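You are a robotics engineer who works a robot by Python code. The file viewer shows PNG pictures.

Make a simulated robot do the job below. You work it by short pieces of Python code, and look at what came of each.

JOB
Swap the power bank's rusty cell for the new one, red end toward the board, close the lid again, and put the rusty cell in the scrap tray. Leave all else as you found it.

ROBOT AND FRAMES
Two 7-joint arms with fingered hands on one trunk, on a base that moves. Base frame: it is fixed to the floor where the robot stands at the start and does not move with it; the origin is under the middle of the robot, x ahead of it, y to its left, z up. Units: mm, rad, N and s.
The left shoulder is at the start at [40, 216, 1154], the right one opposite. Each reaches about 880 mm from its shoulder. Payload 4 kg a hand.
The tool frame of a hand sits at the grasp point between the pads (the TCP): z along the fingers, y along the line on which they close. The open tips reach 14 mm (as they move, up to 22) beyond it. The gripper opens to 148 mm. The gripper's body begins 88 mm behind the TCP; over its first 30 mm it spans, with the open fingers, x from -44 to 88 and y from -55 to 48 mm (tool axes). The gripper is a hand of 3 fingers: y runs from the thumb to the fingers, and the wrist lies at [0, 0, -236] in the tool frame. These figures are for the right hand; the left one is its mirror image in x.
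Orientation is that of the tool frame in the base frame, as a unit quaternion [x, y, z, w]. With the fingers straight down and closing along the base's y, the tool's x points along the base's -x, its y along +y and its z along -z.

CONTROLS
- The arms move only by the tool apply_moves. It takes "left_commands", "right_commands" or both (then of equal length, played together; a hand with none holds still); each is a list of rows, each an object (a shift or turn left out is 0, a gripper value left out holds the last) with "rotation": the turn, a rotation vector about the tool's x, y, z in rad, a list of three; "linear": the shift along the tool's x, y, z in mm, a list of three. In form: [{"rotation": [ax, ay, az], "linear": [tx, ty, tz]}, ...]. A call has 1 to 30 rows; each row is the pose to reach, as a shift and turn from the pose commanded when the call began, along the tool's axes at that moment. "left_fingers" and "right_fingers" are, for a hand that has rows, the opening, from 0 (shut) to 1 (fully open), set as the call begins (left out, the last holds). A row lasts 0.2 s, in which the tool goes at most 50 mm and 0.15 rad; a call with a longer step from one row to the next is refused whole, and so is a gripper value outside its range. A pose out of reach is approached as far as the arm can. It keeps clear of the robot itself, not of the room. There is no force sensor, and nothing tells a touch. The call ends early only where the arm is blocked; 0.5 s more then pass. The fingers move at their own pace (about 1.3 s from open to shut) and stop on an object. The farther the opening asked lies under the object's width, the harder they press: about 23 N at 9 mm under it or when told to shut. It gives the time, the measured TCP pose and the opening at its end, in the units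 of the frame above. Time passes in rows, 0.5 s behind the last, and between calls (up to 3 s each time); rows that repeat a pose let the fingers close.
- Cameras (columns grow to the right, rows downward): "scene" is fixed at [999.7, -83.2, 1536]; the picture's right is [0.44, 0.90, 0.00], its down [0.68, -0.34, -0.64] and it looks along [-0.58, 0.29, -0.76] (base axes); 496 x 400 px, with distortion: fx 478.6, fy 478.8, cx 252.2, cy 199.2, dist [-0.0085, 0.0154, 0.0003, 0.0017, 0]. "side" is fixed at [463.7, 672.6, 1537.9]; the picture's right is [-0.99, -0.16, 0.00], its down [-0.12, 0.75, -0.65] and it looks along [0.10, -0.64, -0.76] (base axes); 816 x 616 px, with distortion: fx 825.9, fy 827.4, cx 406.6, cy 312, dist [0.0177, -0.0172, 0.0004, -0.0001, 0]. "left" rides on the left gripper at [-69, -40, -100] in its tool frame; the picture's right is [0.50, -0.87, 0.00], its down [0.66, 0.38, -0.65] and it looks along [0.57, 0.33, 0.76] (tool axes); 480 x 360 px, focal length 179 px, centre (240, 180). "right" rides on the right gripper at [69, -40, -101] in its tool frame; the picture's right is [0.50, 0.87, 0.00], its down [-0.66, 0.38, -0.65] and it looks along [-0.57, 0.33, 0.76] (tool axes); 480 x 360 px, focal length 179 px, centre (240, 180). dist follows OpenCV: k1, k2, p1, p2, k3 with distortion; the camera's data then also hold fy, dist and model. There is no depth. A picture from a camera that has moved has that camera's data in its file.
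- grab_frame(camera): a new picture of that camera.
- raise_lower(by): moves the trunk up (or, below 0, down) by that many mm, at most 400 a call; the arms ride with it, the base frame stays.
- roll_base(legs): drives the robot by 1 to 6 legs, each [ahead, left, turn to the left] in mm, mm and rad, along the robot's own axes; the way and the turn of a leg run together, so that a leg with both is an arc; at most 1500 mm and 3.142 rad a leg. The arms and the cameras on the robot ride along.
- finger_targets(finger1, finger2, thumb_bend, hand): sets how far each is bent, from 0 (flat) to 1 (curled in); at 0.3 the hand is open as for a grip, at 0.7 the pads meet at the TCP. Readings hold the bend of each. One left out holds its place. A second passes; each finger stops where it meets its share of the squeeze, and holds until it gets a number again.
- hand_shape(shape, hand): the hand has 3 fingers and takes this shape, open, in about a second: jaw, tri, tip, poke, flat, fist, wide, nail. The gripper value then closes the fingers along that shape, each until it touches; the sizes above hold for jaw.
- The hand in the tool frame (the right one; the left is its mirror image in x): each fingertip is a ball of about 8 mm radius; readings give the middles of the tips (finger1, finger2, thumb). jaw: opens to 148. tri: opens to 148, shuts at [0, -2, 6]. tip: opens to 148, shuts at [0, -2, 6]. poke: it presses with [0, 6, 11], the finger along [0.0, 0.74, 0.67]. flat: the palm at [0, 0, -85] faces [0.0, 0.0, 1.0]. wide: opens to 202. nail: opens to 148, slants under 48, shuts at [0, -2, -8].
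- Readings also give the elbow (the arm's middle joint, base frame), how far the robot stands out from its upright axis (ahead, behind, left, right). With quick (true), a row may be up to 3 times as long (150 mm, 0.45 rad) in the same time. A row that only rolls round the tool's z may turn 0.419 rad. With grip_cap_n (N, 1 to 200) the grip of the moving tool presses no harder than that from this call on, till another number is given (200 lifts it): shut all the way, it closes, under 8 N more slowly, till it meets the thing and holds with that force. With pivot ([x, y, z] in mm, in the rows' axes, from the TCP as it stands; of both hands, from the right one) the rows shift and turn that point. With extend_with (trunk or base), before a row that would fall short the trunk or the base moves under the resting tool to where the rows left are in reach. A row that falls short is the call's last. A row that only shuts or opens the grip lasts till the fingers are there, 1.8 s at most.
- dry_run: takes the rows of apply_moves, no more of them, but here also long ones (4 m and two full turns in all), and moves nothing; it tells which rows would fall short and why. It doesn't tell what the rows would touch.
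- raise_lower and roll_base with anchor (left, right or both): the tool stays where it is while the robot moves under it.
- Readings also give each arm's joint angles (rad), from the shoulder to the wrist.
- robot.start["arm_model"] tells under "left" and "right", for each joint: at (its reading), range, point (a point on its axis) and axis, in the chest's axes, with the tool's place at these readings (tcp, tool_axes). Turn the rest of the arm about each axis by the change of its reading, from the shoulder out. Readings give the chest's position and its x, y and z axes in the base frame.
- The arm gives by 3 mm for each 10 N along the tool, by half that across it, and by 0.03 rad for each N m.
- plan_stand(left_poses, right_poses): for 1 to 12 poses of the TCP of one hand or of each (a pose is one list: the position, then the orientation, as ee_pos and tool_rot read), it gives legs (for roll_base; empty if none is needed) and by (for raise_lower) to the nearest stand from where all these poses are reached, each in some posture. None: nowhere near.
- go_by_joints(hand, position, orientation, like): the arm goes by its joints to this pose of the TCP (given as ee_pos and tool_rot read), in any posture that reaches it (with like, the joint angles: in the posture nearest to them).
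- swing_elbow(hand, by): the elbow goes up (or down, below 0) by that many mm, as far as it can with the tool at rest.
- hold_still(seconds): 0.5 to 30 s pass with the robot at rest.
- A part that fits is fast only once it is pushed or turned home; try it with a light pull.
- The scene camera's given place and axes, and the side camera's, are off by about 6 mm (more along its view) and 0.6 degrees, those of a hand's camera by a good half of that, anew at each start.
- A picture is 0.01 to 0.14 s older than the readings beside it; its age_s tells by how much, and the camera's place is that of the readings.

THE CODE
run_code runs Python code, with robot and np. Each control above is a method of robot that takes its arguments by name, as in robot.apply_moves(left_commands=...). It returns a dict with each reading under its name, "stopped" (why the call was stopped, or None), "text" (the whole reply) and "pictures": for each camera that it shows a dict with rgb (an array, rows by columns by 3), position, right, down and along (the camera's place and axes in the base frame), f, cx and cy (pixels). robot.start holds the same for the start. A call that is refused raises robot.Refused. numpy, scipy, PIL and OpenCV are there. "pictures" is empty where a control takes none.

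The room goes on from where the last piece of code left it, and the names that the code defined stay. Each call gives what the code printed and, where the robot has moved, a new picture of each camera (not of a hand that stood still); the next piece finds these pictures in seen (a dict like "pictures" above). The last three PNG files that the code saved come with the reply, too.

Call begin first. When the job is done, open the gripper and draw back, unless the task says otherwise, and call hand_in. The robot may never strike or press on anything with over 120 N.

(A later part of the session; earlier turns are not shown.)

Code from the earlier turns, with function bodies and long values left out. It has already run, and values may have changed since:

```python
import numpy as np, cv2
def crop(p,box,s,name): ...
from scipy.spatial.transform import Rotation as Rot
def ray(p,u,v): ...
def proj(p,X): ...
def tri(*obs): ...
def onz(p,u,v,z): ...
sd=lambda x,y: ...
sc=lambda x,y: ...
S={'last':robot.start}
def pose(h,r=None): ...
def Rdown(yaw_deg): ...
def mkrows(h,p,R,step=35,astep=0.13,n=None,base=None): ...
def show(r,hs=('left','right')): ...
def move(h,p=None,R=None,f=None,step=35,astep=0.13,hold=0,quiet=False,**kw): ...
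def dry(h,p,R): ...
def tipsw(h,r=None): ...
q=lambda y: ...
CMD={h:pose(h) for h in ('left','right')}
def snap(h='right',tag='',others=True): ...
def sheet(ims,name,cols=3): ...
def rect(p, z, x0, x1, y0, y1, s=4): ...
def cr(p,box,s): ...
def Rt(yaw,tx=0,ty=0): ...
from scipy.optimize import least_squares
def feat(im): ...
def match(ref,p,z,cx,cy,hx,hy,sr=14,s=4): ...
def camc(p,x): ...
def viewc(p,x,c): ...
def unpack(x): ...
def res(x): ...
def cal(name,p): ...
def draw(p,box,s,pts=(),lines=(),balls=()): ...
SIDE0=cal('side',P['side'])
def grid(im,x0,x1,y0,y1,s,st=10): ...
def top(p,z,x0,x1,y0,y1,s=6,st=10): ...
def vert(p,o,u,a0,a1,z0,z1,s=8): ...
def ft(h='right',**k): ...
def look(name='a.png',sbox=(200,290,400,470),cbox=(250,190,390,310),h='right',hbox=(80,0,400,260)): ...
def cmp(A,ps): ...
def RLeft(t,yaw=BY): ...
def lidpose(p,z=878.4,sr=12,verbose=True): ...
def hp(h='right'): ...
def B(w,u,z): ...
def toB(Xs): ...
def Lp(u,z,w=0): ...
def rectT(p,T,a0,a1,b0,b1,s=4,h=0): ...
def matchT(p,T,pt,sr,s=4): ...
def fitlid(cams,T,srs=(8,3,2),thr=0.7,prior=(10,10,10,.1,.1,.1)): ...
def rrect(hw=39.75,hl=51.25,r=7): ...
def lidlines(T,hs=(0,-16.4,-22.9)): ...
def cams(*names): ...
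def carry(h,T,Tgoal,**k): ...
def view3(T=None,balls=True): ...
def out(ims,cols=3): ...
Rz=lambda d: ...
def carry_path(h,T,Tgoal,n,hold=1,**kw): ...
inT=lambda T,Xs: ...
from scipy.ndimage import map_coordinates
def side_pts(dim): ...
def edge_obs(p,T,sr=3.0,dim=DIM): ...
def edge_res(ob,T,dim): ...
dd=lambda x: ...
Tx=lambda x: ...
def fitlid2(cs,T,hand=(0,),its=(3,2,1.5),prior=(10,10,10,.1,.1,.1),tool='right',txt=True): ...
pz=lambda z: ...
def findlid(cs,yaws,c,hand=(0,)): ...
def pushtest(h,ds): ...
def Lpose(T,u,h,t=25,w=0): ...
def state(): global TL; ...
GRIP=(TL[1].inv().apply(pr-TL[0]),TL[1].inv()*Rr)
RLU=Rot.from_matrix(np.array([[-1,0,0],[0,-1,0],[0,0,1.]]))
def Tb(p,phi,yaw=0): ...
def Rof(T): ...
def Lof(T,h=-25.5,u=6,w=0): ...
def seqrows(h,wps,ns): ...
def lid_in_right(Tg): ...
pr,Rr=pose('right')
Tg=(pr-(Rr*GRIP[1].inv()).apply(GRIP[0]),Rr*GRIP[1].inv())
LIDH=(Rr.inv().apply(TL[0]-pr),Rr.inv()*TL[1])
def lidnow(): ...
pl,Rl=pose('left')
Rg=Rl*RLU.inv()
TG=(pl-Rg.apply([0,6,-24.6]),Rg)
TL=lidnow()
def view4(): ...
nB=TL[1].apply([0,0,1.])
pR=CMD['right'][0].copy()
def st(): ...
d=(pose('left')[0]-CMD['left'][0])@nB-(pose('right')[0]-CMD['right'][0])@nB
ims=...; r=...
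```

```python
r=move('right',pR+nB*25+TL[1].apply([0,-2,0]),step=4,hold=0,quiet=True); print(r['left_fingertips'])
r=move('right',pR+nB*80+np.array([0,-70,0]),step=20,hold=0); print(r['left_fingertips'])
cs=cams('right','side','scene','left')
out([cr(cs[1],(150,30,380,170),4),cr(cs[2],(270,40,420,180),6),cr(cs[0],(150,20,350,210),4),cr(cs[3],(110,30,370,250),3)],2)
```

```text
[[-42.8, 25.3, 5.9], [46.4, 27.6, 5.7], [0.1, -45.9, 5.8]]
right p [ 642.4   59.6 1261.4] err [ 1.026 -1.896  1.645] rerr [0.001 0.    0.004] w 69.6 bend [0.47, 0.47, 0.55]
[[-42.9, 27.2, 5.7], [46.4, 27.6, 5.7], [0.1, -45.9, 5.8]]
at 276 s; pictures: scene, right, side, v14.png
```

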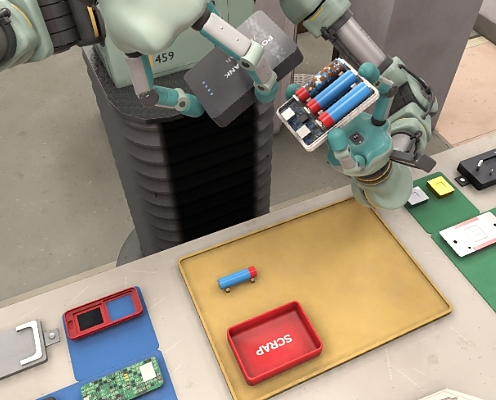

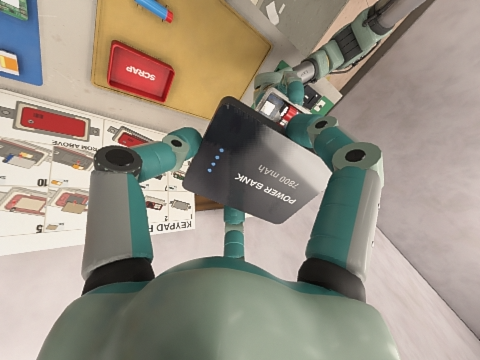

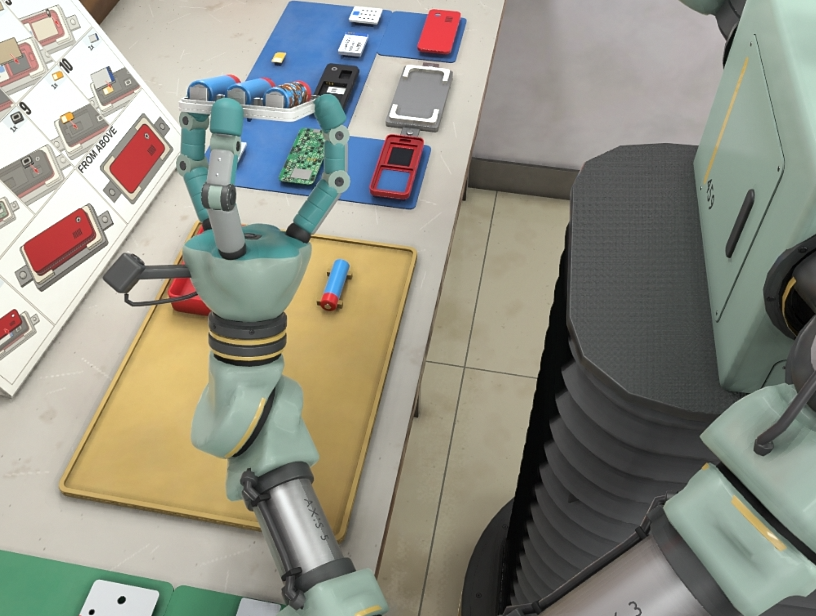

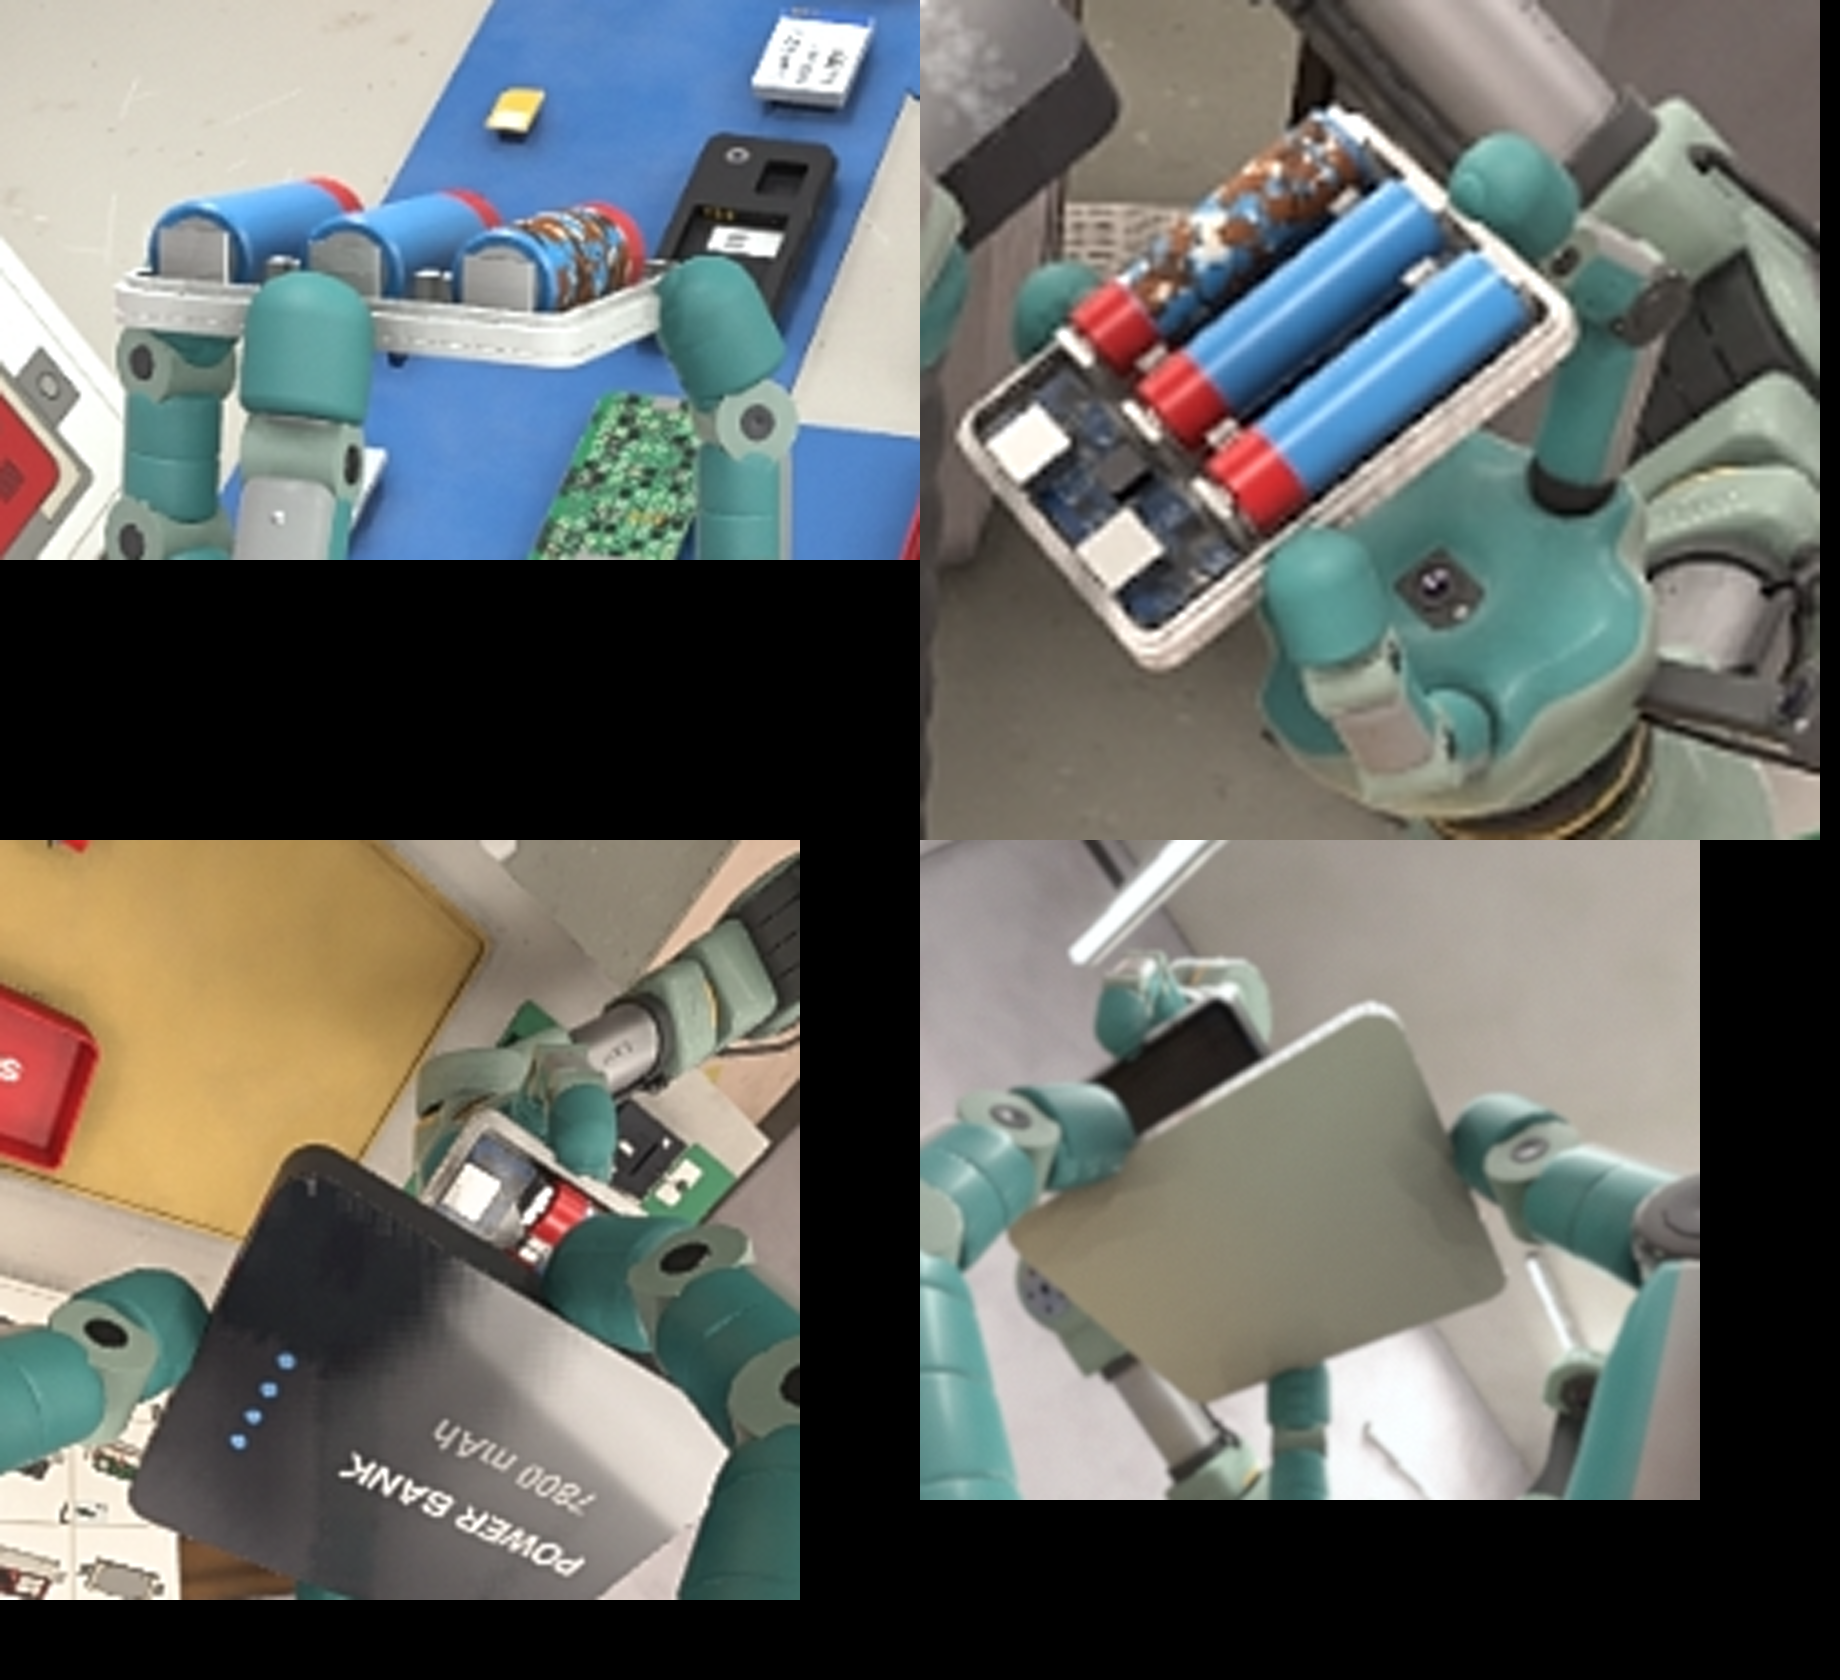

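```python
print(onz(SIDE0,192,143,850),onz(SIDE0,10,395,850),onz(SIDE0,60,489,859),onz(SIDE0,197,221,859))
LHOLD=CMD['left']
r=move('left',LHOLD[0]+[-35,120,40],step=15,hold=0); print(r['left_elbow'],r['left_joint angles'],r['left_fingertips'])
TP=(np.array([768,268,872.0]),Rz(-2))
def Rlid(T): return T[0]-(T[1]*LIDH[1].inv()).apply(LIDH[0]),T[1]*LIDH[1].inv()
p,R=Rlid(TP); dry('right',p+[0,0,60],R)
r=move('right',[720,120,1050],R,step=30,astep=0.08); print(r['right_elbow'])
r=move('right',p+[0,0,60],R,step=25); 
r=move('right',p+[0,0,10],R,step=12,hold=1); print(r['left_fingertips'])
cs=cams('right','scene'); T_=fitlid2(cs[:1],lidnow(),hand=())
```

```text
[ 873.033 -158.425  850.   ] [925.201 257.921 850.   ] [827.022 353.903 859.   ] [815.121  -6.131 859.   ]
left p [ 605.5  326.3 1224.6] err [ 0.5   -1.646 -1.316] rerr [ 0.005  0.003 -0.003] w 82.3 bend [0.47, 0.45, 0.5]
[396.3, 630.4, 981.5] [0.728, 0.881, -0.831, 1.963, 0.379, 1.173, -2.567] [[-42.9, 27.2, 5.7], [46.4, 27.6, 5.7], [0.1, -45.9, 5.8]]
every row is in reach
right fingertips at the last pose, as now bent (base frame): [[722.0, 272.0, 925.0], [812.0, 269.0, 926.0], [765.0, 211.0, 925.0]]
right p [ 719.1  119.1 1049.6] err [-0.9 -0.9 -0.4] rerr [ 0.003  0.003 -0.003] w 69.3 bend [0.47, 0.47, 0.55]
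[567.5, -119.7, 1241.7]
right p [767.4 247.2 930.7] err [0.977 1.057 0.423] rerr [-0.001 -0.001 -0.001] w 69.3 bend [0.47, 0.47, 0.56]
right p [767.2 247.9 881.5] err [0.777 1.757 1.223] rerr [-0.001 -0.001 -0.001] w 69.3 bend [0.47, 0.47, 0.56]
[[-42.9, 27.2, 5.7], [46.4, 27.6, 5.7], [0.1, -45.9, 5.8]]
lid [767.225 270.396 883.69 ] rpy [ 0.273 -0.138 -1.812] n [26] 6 med 0.09 hand []
at 284 s; pictures: scene, right, left, side
```

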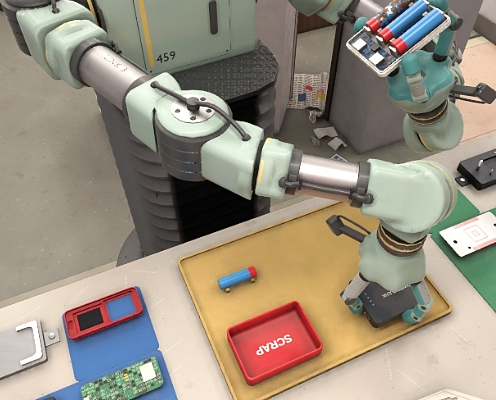

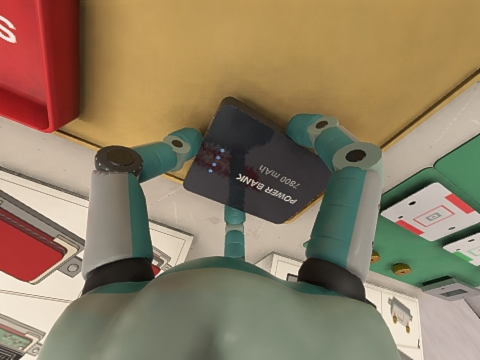

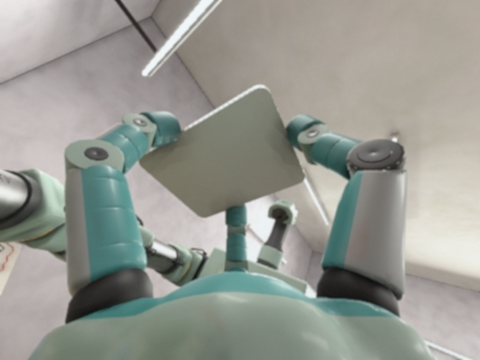

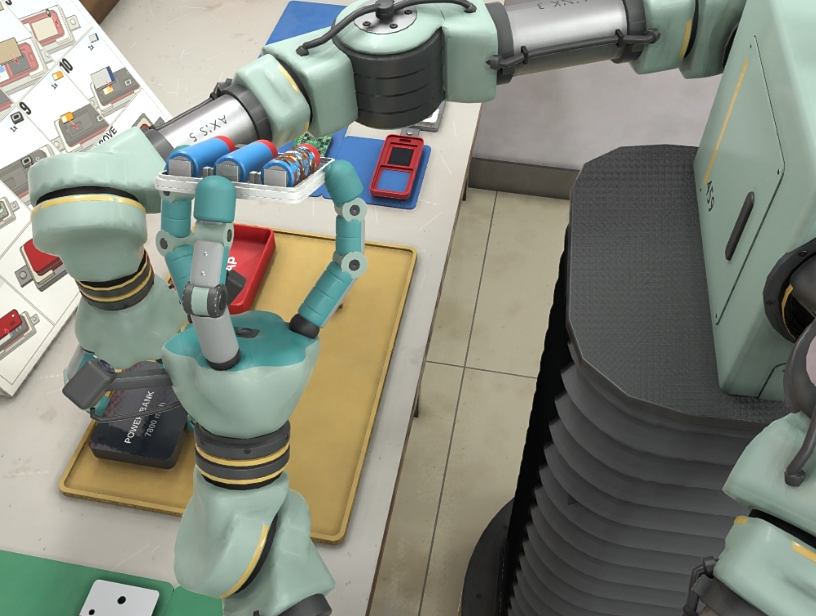

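```python
p=CMD['right'][0]+[-10,0,0]
r=move('right',p+[0,0,-7],step=4,hold=0)
r=move('right',p+[0,0,-11.3],step=1.5,hold=1); print(lidnow()[0])
r=move('right',f=0.72,hold=3); print(r['right_fingertips'])
r=move('right',p+[0,0,40],step=10,hold=1)
cs=cams('right','scene'); TLID=fitlid2(cs,(np.array([757.5,270,871.8]),Rz(-2)),its=(5,3,2,1.5),prior=(10,10,2,.003,.003,.1))
r=move('right',[700,100,1050],step=30)
r=move('right',[620,20,1250],Rot.from_euler('x',30,degrees=True)*Rdown(90),f=0.8,step=30); print(r['left_fingertips'])
r=move('left',*LHOLD,step=15,hold=1); print(r['left_fingertips'],r['left_elbow'])
```

```text
right p [757.3 244.8 874.3] err [ 0.877 -1.343  1.023] rerr [-0.001 -0.001 -0.001] w 69.3 bend [0.47, 0.47, 0.56]
right p [757.4 246.  869.8] err [ 0.977 -0.143  0.823] rerr [-0.001 -0.001 -0.001] w 69.2 bend [0.47, 0.47, 0.56]
[759.002 267.857 871.496]
right p [757.8 246.6 868.9] err [ 1.377  0.457 -0.077] rerr [ 0.001  0.005 -0.001] w 102.0 bend [0.42, 0.4, 0.43]
[[52.3, 30.3, 6.8], [-55.0, 32.4, 5.6], [0.1, -61.0, 6.5]]
right p [755.7 245.5 920.7] err [-0.723 -0.643  0.423] rerr [-0.001  0.003 -0.001] w 107.5 bend [0.41, 0.41, 0.41]
lid [757.177 266.41  872.46 ] rpy [ 0.006  0.076 -2.779] n [74, 73] 6 med 0.12 hand [-0.673  0.167  1.112]
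right p [ 698.5   99.8 1048.8] err [-1.5 -0.2 -1.2] rerr [-0.001  0.003 -0.001] w 107.5 bend [0.41, 0.41, 0.4]
right p [ 621.    19.  1249.7] err [ 1.  -1.  -0.3] rerr [-0.004  0.002 -0.001] w 113.7 bend [0.38, 0.38, 0.4]
[[-42.9, 27.2, 5.7], [46.4, 27.6, 5.7], [0.1, -45.9, 5.8]]
left p [ 641.4  205.6 1184.3] err [ 1.4   -2.346 -1.616] rerr [ 0.005  0.002 -0.001] w 81.8 bend [0.47, 0.45, 0.5]
[[-42.9, 27.2, 5.7], [46.4, 27.6, 5.7], [-0.1, -45.2, 5.9]] [458.7, 535.4, 935.8]
at 299 s; pictures: scene, right, left, side
```

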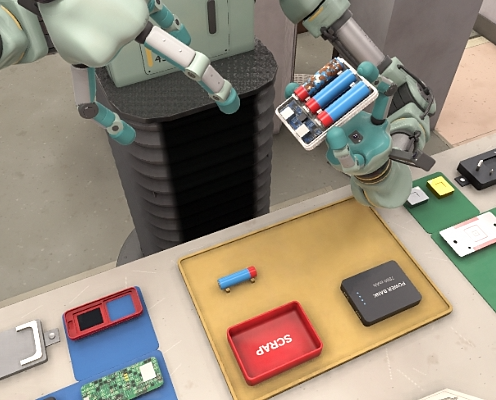

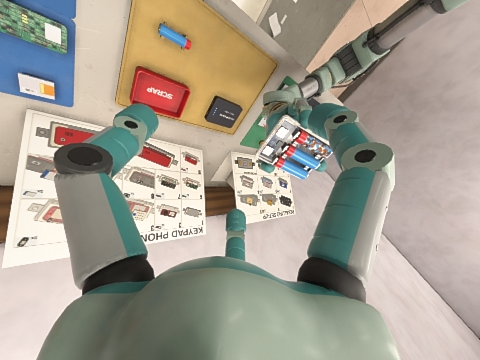

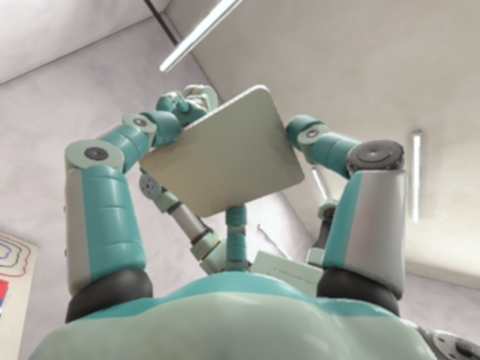

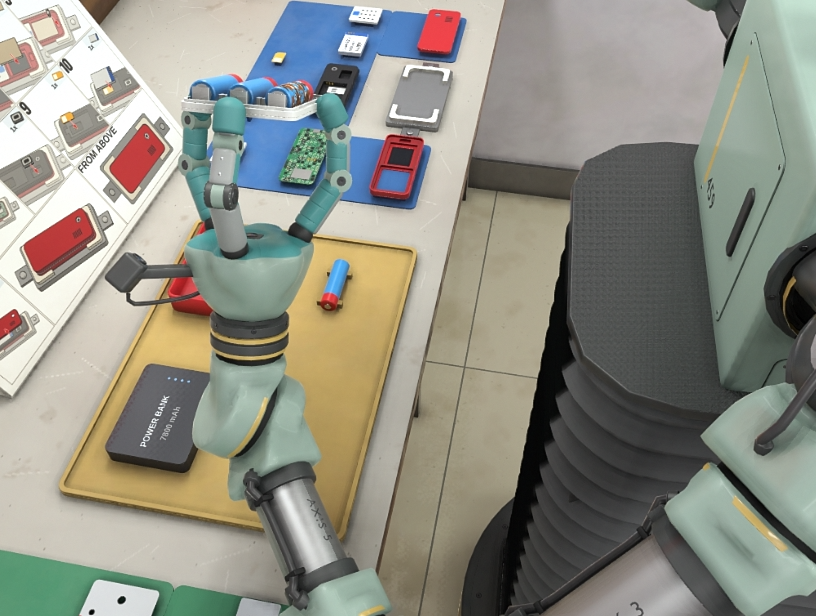

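```python
def base_from_left(off=(1.7,12,2.9)):
    pl,Rl=pose('left'); return (pl+Rl.apply(off),Rl*RLU.inv())
TBS=base_from_left(); print(TBS[0],TBS[1].as_euler('xyz',degrees=True))
def Rin(T,w,u,n,yaw,tx=0,ty=0): return T[0]+T[1].apply([w,u,n]),T[1]*Rt(yaw,tx,ty)
BV=[]
r=move('right',*Rin(TBS,0,-40,110,90),f=1.0,step=25)
for w,u,n,yaw,tx,ty in [(0,0,52,90,0,0),(25,15,50,90,0,0),(0,30,52,150,0,0),(-10,10,55,200,0,0),(-25,0,60,60,0,-15)]:
    p,R=Rin(TBS,w,u,n,yaw,tx,ty)
    d=robot.dry_run(right_commands=mkrows('right',p,R,60,0.2))['text']
    if not d.startswith('every'): print(d[:200]); continue
    r=move('right',p,R,hold=1,step=15); print(inT(TBS,tipsw('right'))[:,2])
    BV.append(hp())
print(r['left_fingertips'])
out([cr(p,(120,0,380,250),3) for p in BV],3)
```

```text
[ 639.675  193.777 1180.76 ] [30.269  0.141 -0.081]
right p [ 639.9  103.7 1254.2] err [ 0.169 -0.083 -1.401] rerr [-0.002  0.004  0.001] w 147.2 bend [0.3, 0.3, 0.3]
right p [ 641.1  167.6 1224.7] err [ 1.352  0.035 -0.971] rerr [-0.002  0.002  0.001] w 147.2 bend [0.3, 0.3, 0.3]
[46.  44.9 45.4]
right p [ 664.2  182.1 1230.5] err [-0.582  0.607 -0.943] rerr [-0.002  0.002  0.001] w 147.2 bend [0.3, 0.3, 0.3]
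[43.7 42.6 43.2]
right p [ 639.4  194.  1240.7] err [-0.422  0.525 -0.093] rerr [-0.003  0.001  0.005] w 147.2 bend [0.3, 0.3, 0.3]
[46.8 45.4 45.6]
right p [ 629.6  173.5 1235.1] err [-0.177 -1.204  1.773] rerr [-0.003  0.003 -0.   ] w 147.2 bend [0.3, 0.3, 0.3]
[52.2 51.2 50.9]
right p [ 613.6  164.5 1233.5] err [-1.159  0.932  0.859] rerr [ 0.     0.002 -0.001] w 147.2 bend [0.3, 0.3, 0.3]
[44.7 75.7 44. ]
[[-42.9, 27.2, 5.7], [46.4, 27.6, 5.7], [-0.4, -46.0, 5.0]]
at 311 s; pictures: scene, right, side, v15.png
```

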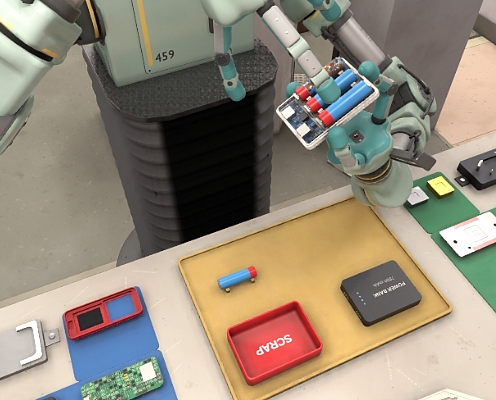

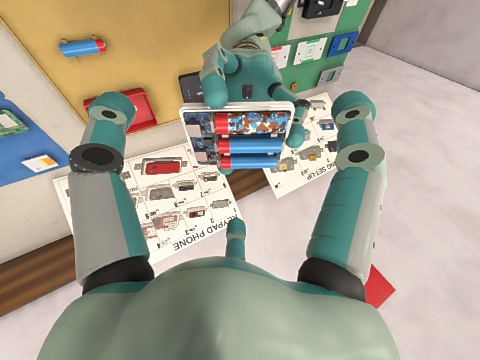

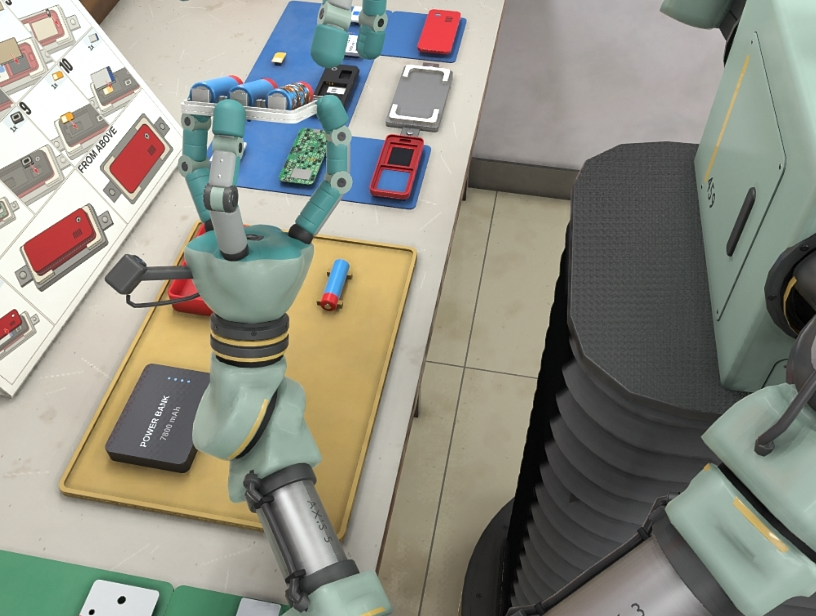

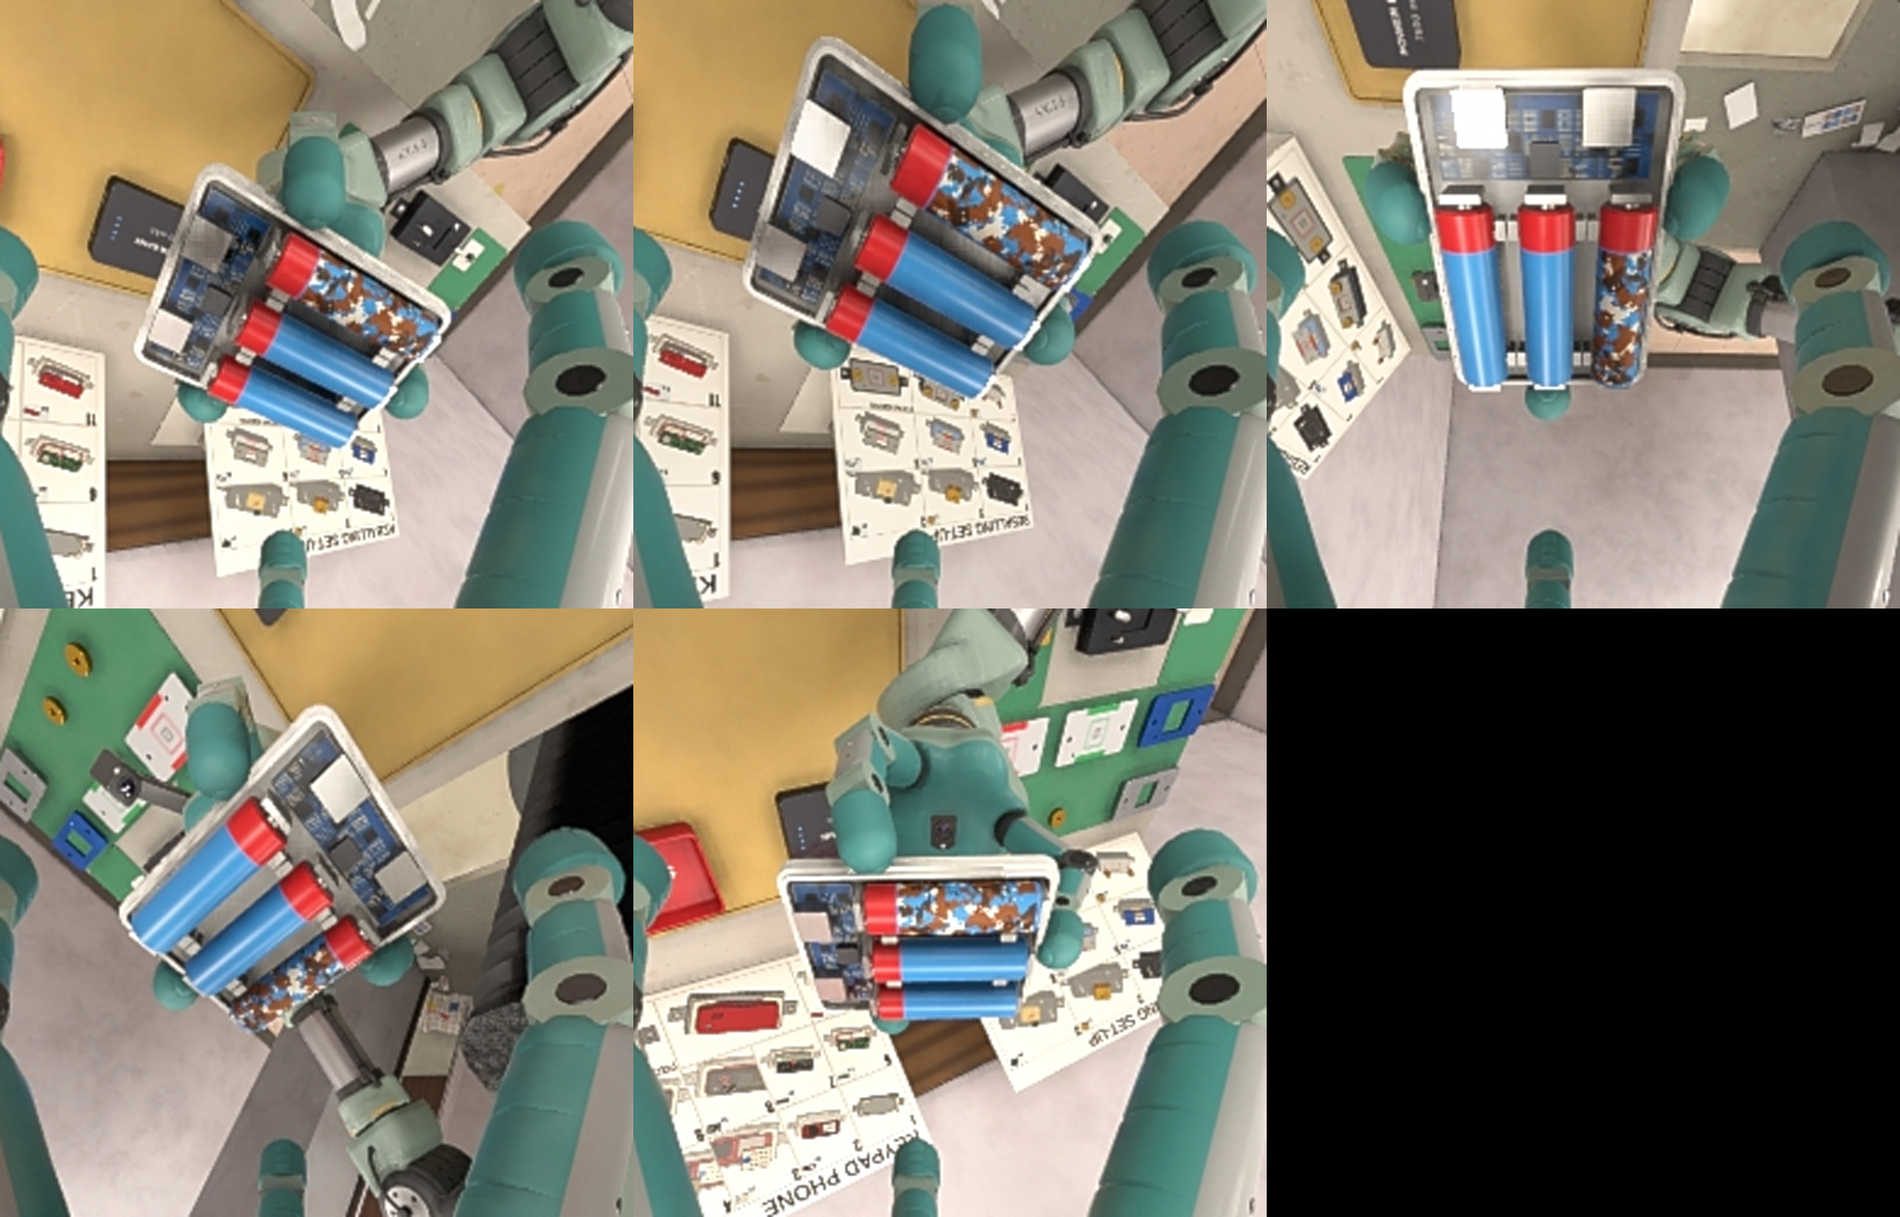

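```python
def topT(p,T,h,a0=-50,a1=50,b0=-60,b1=60,s=7,st=10): return grid(rectT(p,T,a0,a1,b0,b1,s,h),a0,a1,b0,b1,s,st)
out([topT(BV[2],TBS,11.5),topT(BV[1],TBS,11.5),topT(BV[2],TBS,7),topT(BV[3],TBS,7)],2)
cs=cams('side','scene')
out([cr(cs[0],(175,60,335,130),10)],1)
```

```text
at 311 s; pictures: v16.png, v17.png
```

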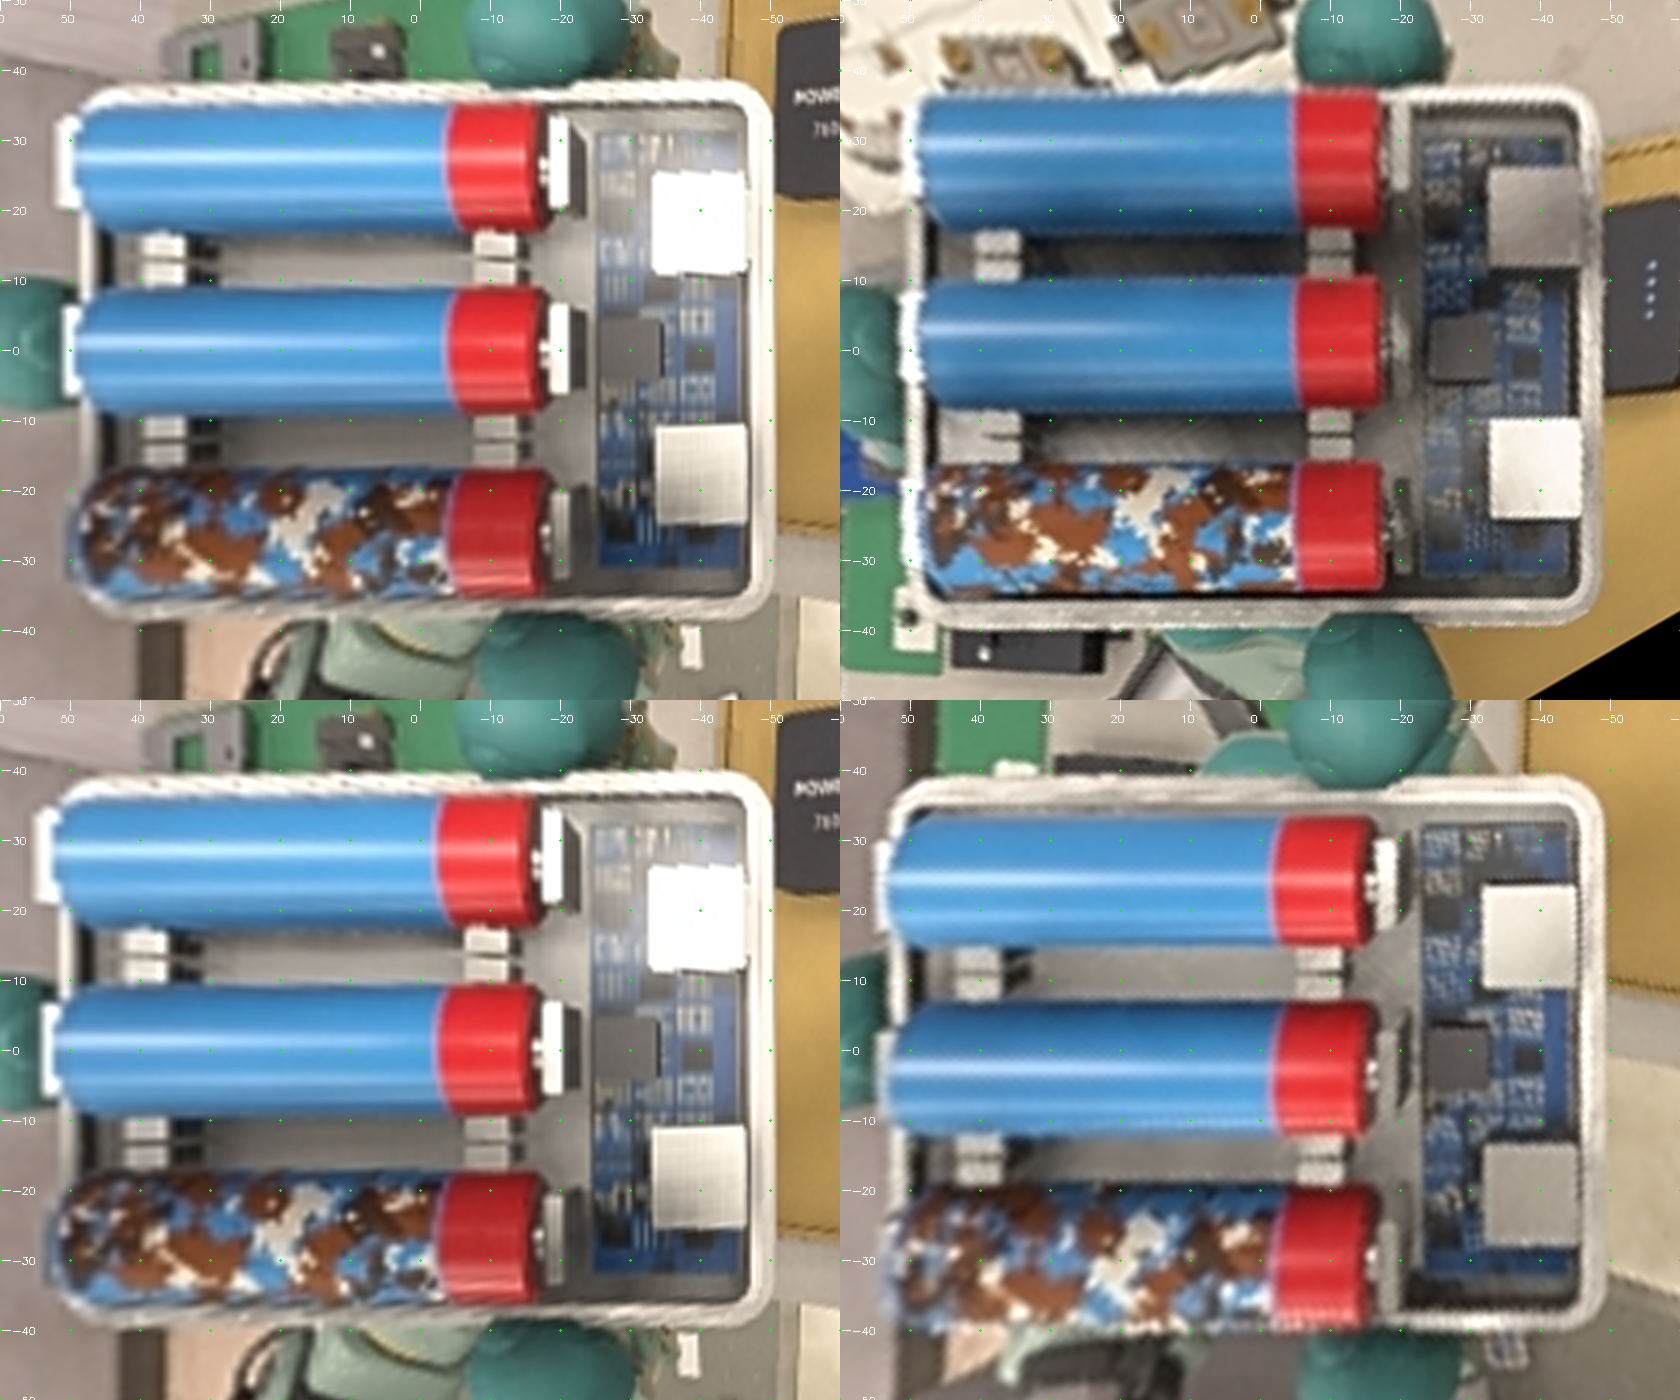

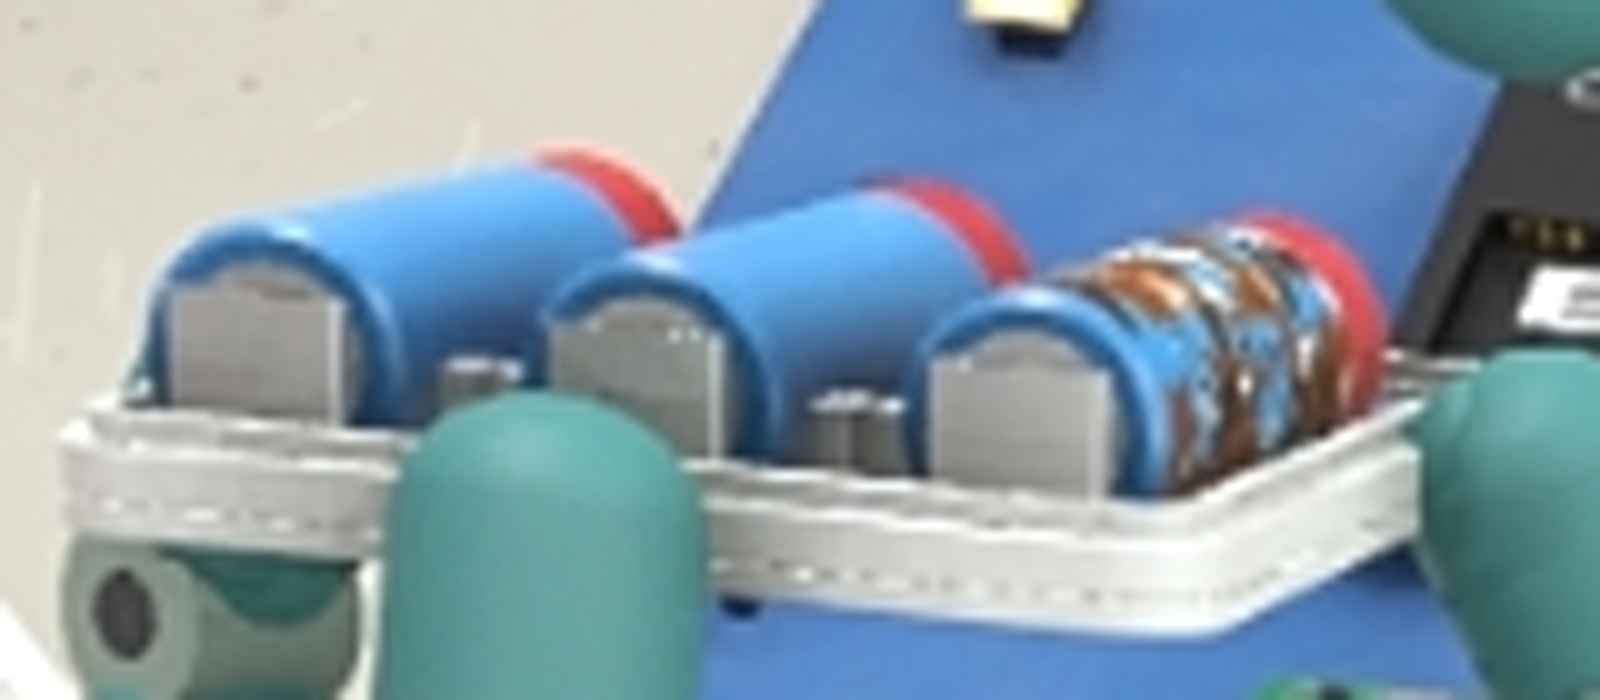

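```python
def circ(c,r,n=30):
    t=np.linspace(0,2*np.pi,n); return np.array(c)+np.stack([r*np.cos(t),0*t,r*np.sin(t)],1)
def baselines(T,nc=12,cells=(-26,0,26)):
    L=[(T[0]+T[1].apply(rrect(39.75,51.7)+[0,0,h]),c) for h,c in((0,(255,0,0)),(6.6,(0,200,0)))]
    for w in cells:
        for u in(-17.5,-4.5,46.5): L.append((T[0]+T[1].apply(circ([w,u,nc],9.1)),(255,255,0)))
    return L
def boxof(p,T,m=12):
    uv=proj(p,T[0]+T[1].apply(np.r_[rrect(39.75,51.7),rrect(39.75,51.7)+[0,0,20]])); a=np.maximum(uv.min(0)-m,0).astype(int); b=(uv.max(0)+m).astype(int); return (a[0],a[1],b[0],b[1])
out([draw(p,boxof(p,TBS),6,lines=baselines(TBS)) for p in (BV[0],BV[2],BV[3],BV[4])],2)
```

```text
at 311 s; pictures: v18.png
```

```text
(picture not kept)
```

```python
CD=dict(sp=26.0,r=9.0,ur=-4.5,nc=12.0)
def cell_pts(cb,spec,cd):
    # spec: (kind,k,a,b)
    kind,k,a,b=spec; c=np.array([k*cd['sp'],cd['nc']]); d=cb[[0,2]]-c; L=np.linalg.norm(d); d=d/L; e=np.array([d[1],-d[0]]); r=cd['r']
    if kind=='s':
        m=d*r/L+b*e*np.sqrt(1-r*r/L/L); q=c+r*m; return np.array([q[0],a,q[1]]),np.array([0,1.,0]),np.array([m[0],0,m[1]])
    m=d*np.cos(a)+e*np.sin(a); t=-d*np.sin(a)+e*np.cos(a); q=c+r*m
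    return np.array([q[0],cd['ur'],q[1]]),np.array([t[0],0,t[1]]),np.array([0,1.,0])
def cell_obs(p,T,cd,sr,ks=(0,1),kr=(-1,0,1),us=(1,6,11,16,21,26,30,41),ured=(-15,-7)):
    im=p['rgb'].astype(np.float32); S_=im.sum(2)+30
    blue=(im[...,2]-im[...,0])/S_; red=(im[...,0]-im[...,1])/S_
    cb=T[1].inv().apply(p['position']-T[0]); ob=[]
    specs=[(('s',k,u,b),blue,.1) for k in ks for u in us for b in(-1,1)]+[(('s',k,u,b),red,.15) for k in kr for u in ured for b in(-1,1)]+[(('c',k,a,0),red,.2) for k in kr for a in(-.7,-.35,0,.35,.7)]
    for sp,F,thr in specs:
        q,t,n=cell_pts(cb,sp,cd); a,b,c_=proj(p,T[0]+T[1].apply([q,q+t,q+n])); tt=(b-a)/np.linalg.norm(b-a); nn=np.array([-tt[1],tt[0]]); nn*=np.sign(nn@(c_-a))
        ds=np.arange(-sr-2,sr+2.01,.25); pts=a+ds[:,None]*nn
        if pts.min()<2 or pts[:,0].max()>im.shape[1]-3 or pts[:,1].max()>im.shape[0]-3: continue
        pr=np.mean([map_coordinates(F,(pts+e*tt)[:,::-1].T,order=1) for e in(-1,0,1)],0)
        g=pr[:-6]-pr[6:]; i=np.argmax(g[5:-5])+5
        if g[i]<thr or i in(5,len(g)-6) or pr[max(i-2,0)]<0.12: continue
        w=np.clip(g[i-4:i+5]-g[i]*.5,0,None); d=(ds[i-1:i+8]*w).sum()/w.sum(); ob.append((sp,a+d*nn,nn))
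    return ob
def cell_res(p,ob,T,cd):
    cb=T[1].inv().apply(p['position']-T[0]); Q=np.array([cell_pts(cb,o[0],cd)[0] for o in ob])
    return ((proj(p,T[0]+T[1].apply(Q))-np.array([o[1] for o in ob]))*np.array([o[2] for o in ob])).sum(1)
def fitbase(cs,T,hand=None,its=(4,3,2),prior=(5,5,5,.05,.05,.05),free=False,cd=None,tool_d=125,**kw):
    hand=list(range(len(cs))) if hand is None else hand; cd0=dict(cd or CD); Ti=T; x=np.zeros(8+6*len(hand))
    def mk(x):
        c=list(cs)
        for j,k in enumerate(hand): c[k]=viewc(cs[k],x[8+6*j:14+6*j],cs[k]['position']+tool_d*cs[k]['along'])
        return (Ti[0]+Ti[1].apply(x[:3]),Ti[1]*Rot.from_rotvec(x[3:6])),c,dict(cd0,sp=cd0['sp']+x[6],r=cd0['r']+x[7])
    for sr in its:
        T,c,cd=mk(x); ob=[cell_obs(p,T,cd,sr,**kw) for p in c]
        def rs(x):
            T,c,cd=mk(x)
            return np.concatenate([cell_res(p,o,T,cd)/.4 for p,o in zip(c,ob) if o]+[x[:6]/np.array(prior),x[6:8]/(1 if free else .01),x[8:]/np.tile([.6,.6,.6,.003,.003,.003],len(hand))])
        s_=least_squares(rs,x,loss='cauchy',f_scale=1.5,x_scale='jac'); x=s_.x
    T,c,cd=mk(x)
    print('base',T[0],'rpy',T[1].as_euler('xyz',degrees=True),'dx',x[:3],'n',[len(o) for o in ob],'med',np.median(np.abs(s_.fun)).round(2),'dims',round(cd['sp'],2),round(cd['r'],2),'hand',x[8:].reshape(-1,6)[:,:3].round(1).tolist())
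    return T,c,cd
TF,BVc,cd=fitbase(BV,TBS,free=True)
out([draw(p,boxof(p,TF),6,lines=baselines(TF)) for p in (BVc[0],BVc[2],BVc[3],BVc[4])],2)
```

```text
base [ 639.417  191.088 1180.548] rpy [30.274 -0.009  0.204] dx [-0.254 -2.43   1.171] n [45, 51, 52, 51, 39] med 0.36 dims 25.68 8.62 hand [[-0.3, -0.2, 0.5], [-0.5, -0.8, 0.0], [0.1, 0.6, -0.0], [0.2, -0.1, -1.0], [1.7, 0.5, 0.1]]
at 311 s; pictures: v19.png
```

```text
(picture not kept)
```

```python
CD.update(sp=25.7,r=8.65,ur=-7.6)
TBS=(TF[0]+TF[1].apply([0,3.1,0]),TF[1])
def baselines(T,nc=12,cells=(-25.7,0,25.7)):
    L=[(T[0]+T[1].apply(rrect(39.4,51.2)+[0,0,h]),c) for h,c in((0,(255,0,0)),(6.6,(0,200,0)))]
    for w in cells:
        for u in(-18,-7.6,45.5): L.append((T[0]+T[1].apply(circ([w,u,nc],9.0)),(255,255,0)))
    return L
r=move('right',*Rin(TBS,0,-5,60,90),f=0.8,step=15,hold=1)
r=move('right',*Rin(TBS,0,-5,28,90),step=10,hold=1); print(inT(TBS,tipsw('right')))
r=move('right',*Rin(TBS,0,-5,10,90),step=4,hold=1); print(inT(TBS,tipsw('right')))
r=move('right',f=0.7,hold=2); print(inT(TBS,tipsw('right')),inT(TBS,tipsw('left')))
cs=cams('right','side'); T_,_,_=fitbase(cs[:1],TBS,hand=[])
bl=[(tipsw('right'),8,(255,0,255)),(tipsw('left'),8,(0,255,255))]
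out([draw(cs[1],(150,40,370,150),8,lines=baselines(TBS),balls=bl),draw(cs[0],(130,50,350,250),4,lines=baselines(TBS),balls=bl)],1)
```

```text
right p [ 639.4  159.  1232. ] err [-0.122 -0.2    0.592] rerr [-0.002  0.008  0.005] w 115.9 bend [0.38, 0.38, 0.39]
right p [ 638.5  175.4 1204. ] err [-0.969  0.068  0.229] rerr [-0.002  0.005  0.002] w 116.1 bend [0.38, 0.38, 0.39]
[[-58.5  29.4  21.6]
 [ 57.   28.9  21.6]
 [ -1.3 -71.5  21.9]]
right p [ 639.8  184.2 1188.9] err [ 0.361 -0.206  0.674] rerr [-0.002  0.005  0.002] w 116.1 bend [0.38, 0.38, 0.39]
[[-57.1  29.4   4.1]
 [ 58.4  28.9   4.1]
 [  0.1 -71.6   4.4]]
right p [ 639.9  184.2 1189. ] err [ 0.461 -0.206  0.774] rerr [-0.002  0.005  0.002] w 101.9 bend [0.42, 0.42, 0.43]
[[-51.   25.2   5.4]
 [ 52.5  25.    4.9]
 [  0.2 -65.1   5.5]] [[ 43.3 -14.2   1.8]
 [-46.  -14.1   1.6]
 [  1.2  59.2   0.9]]
base [ 644.071  198.173 1176.14 ] rpy [27.589 -3.558 -3.842] dx [ 4.679  0.782 -7.37 ] n [47] med 0.55 dims 25.7 8.65 hand []
at 318 s; pictures: scene, right, side, v20.png
```

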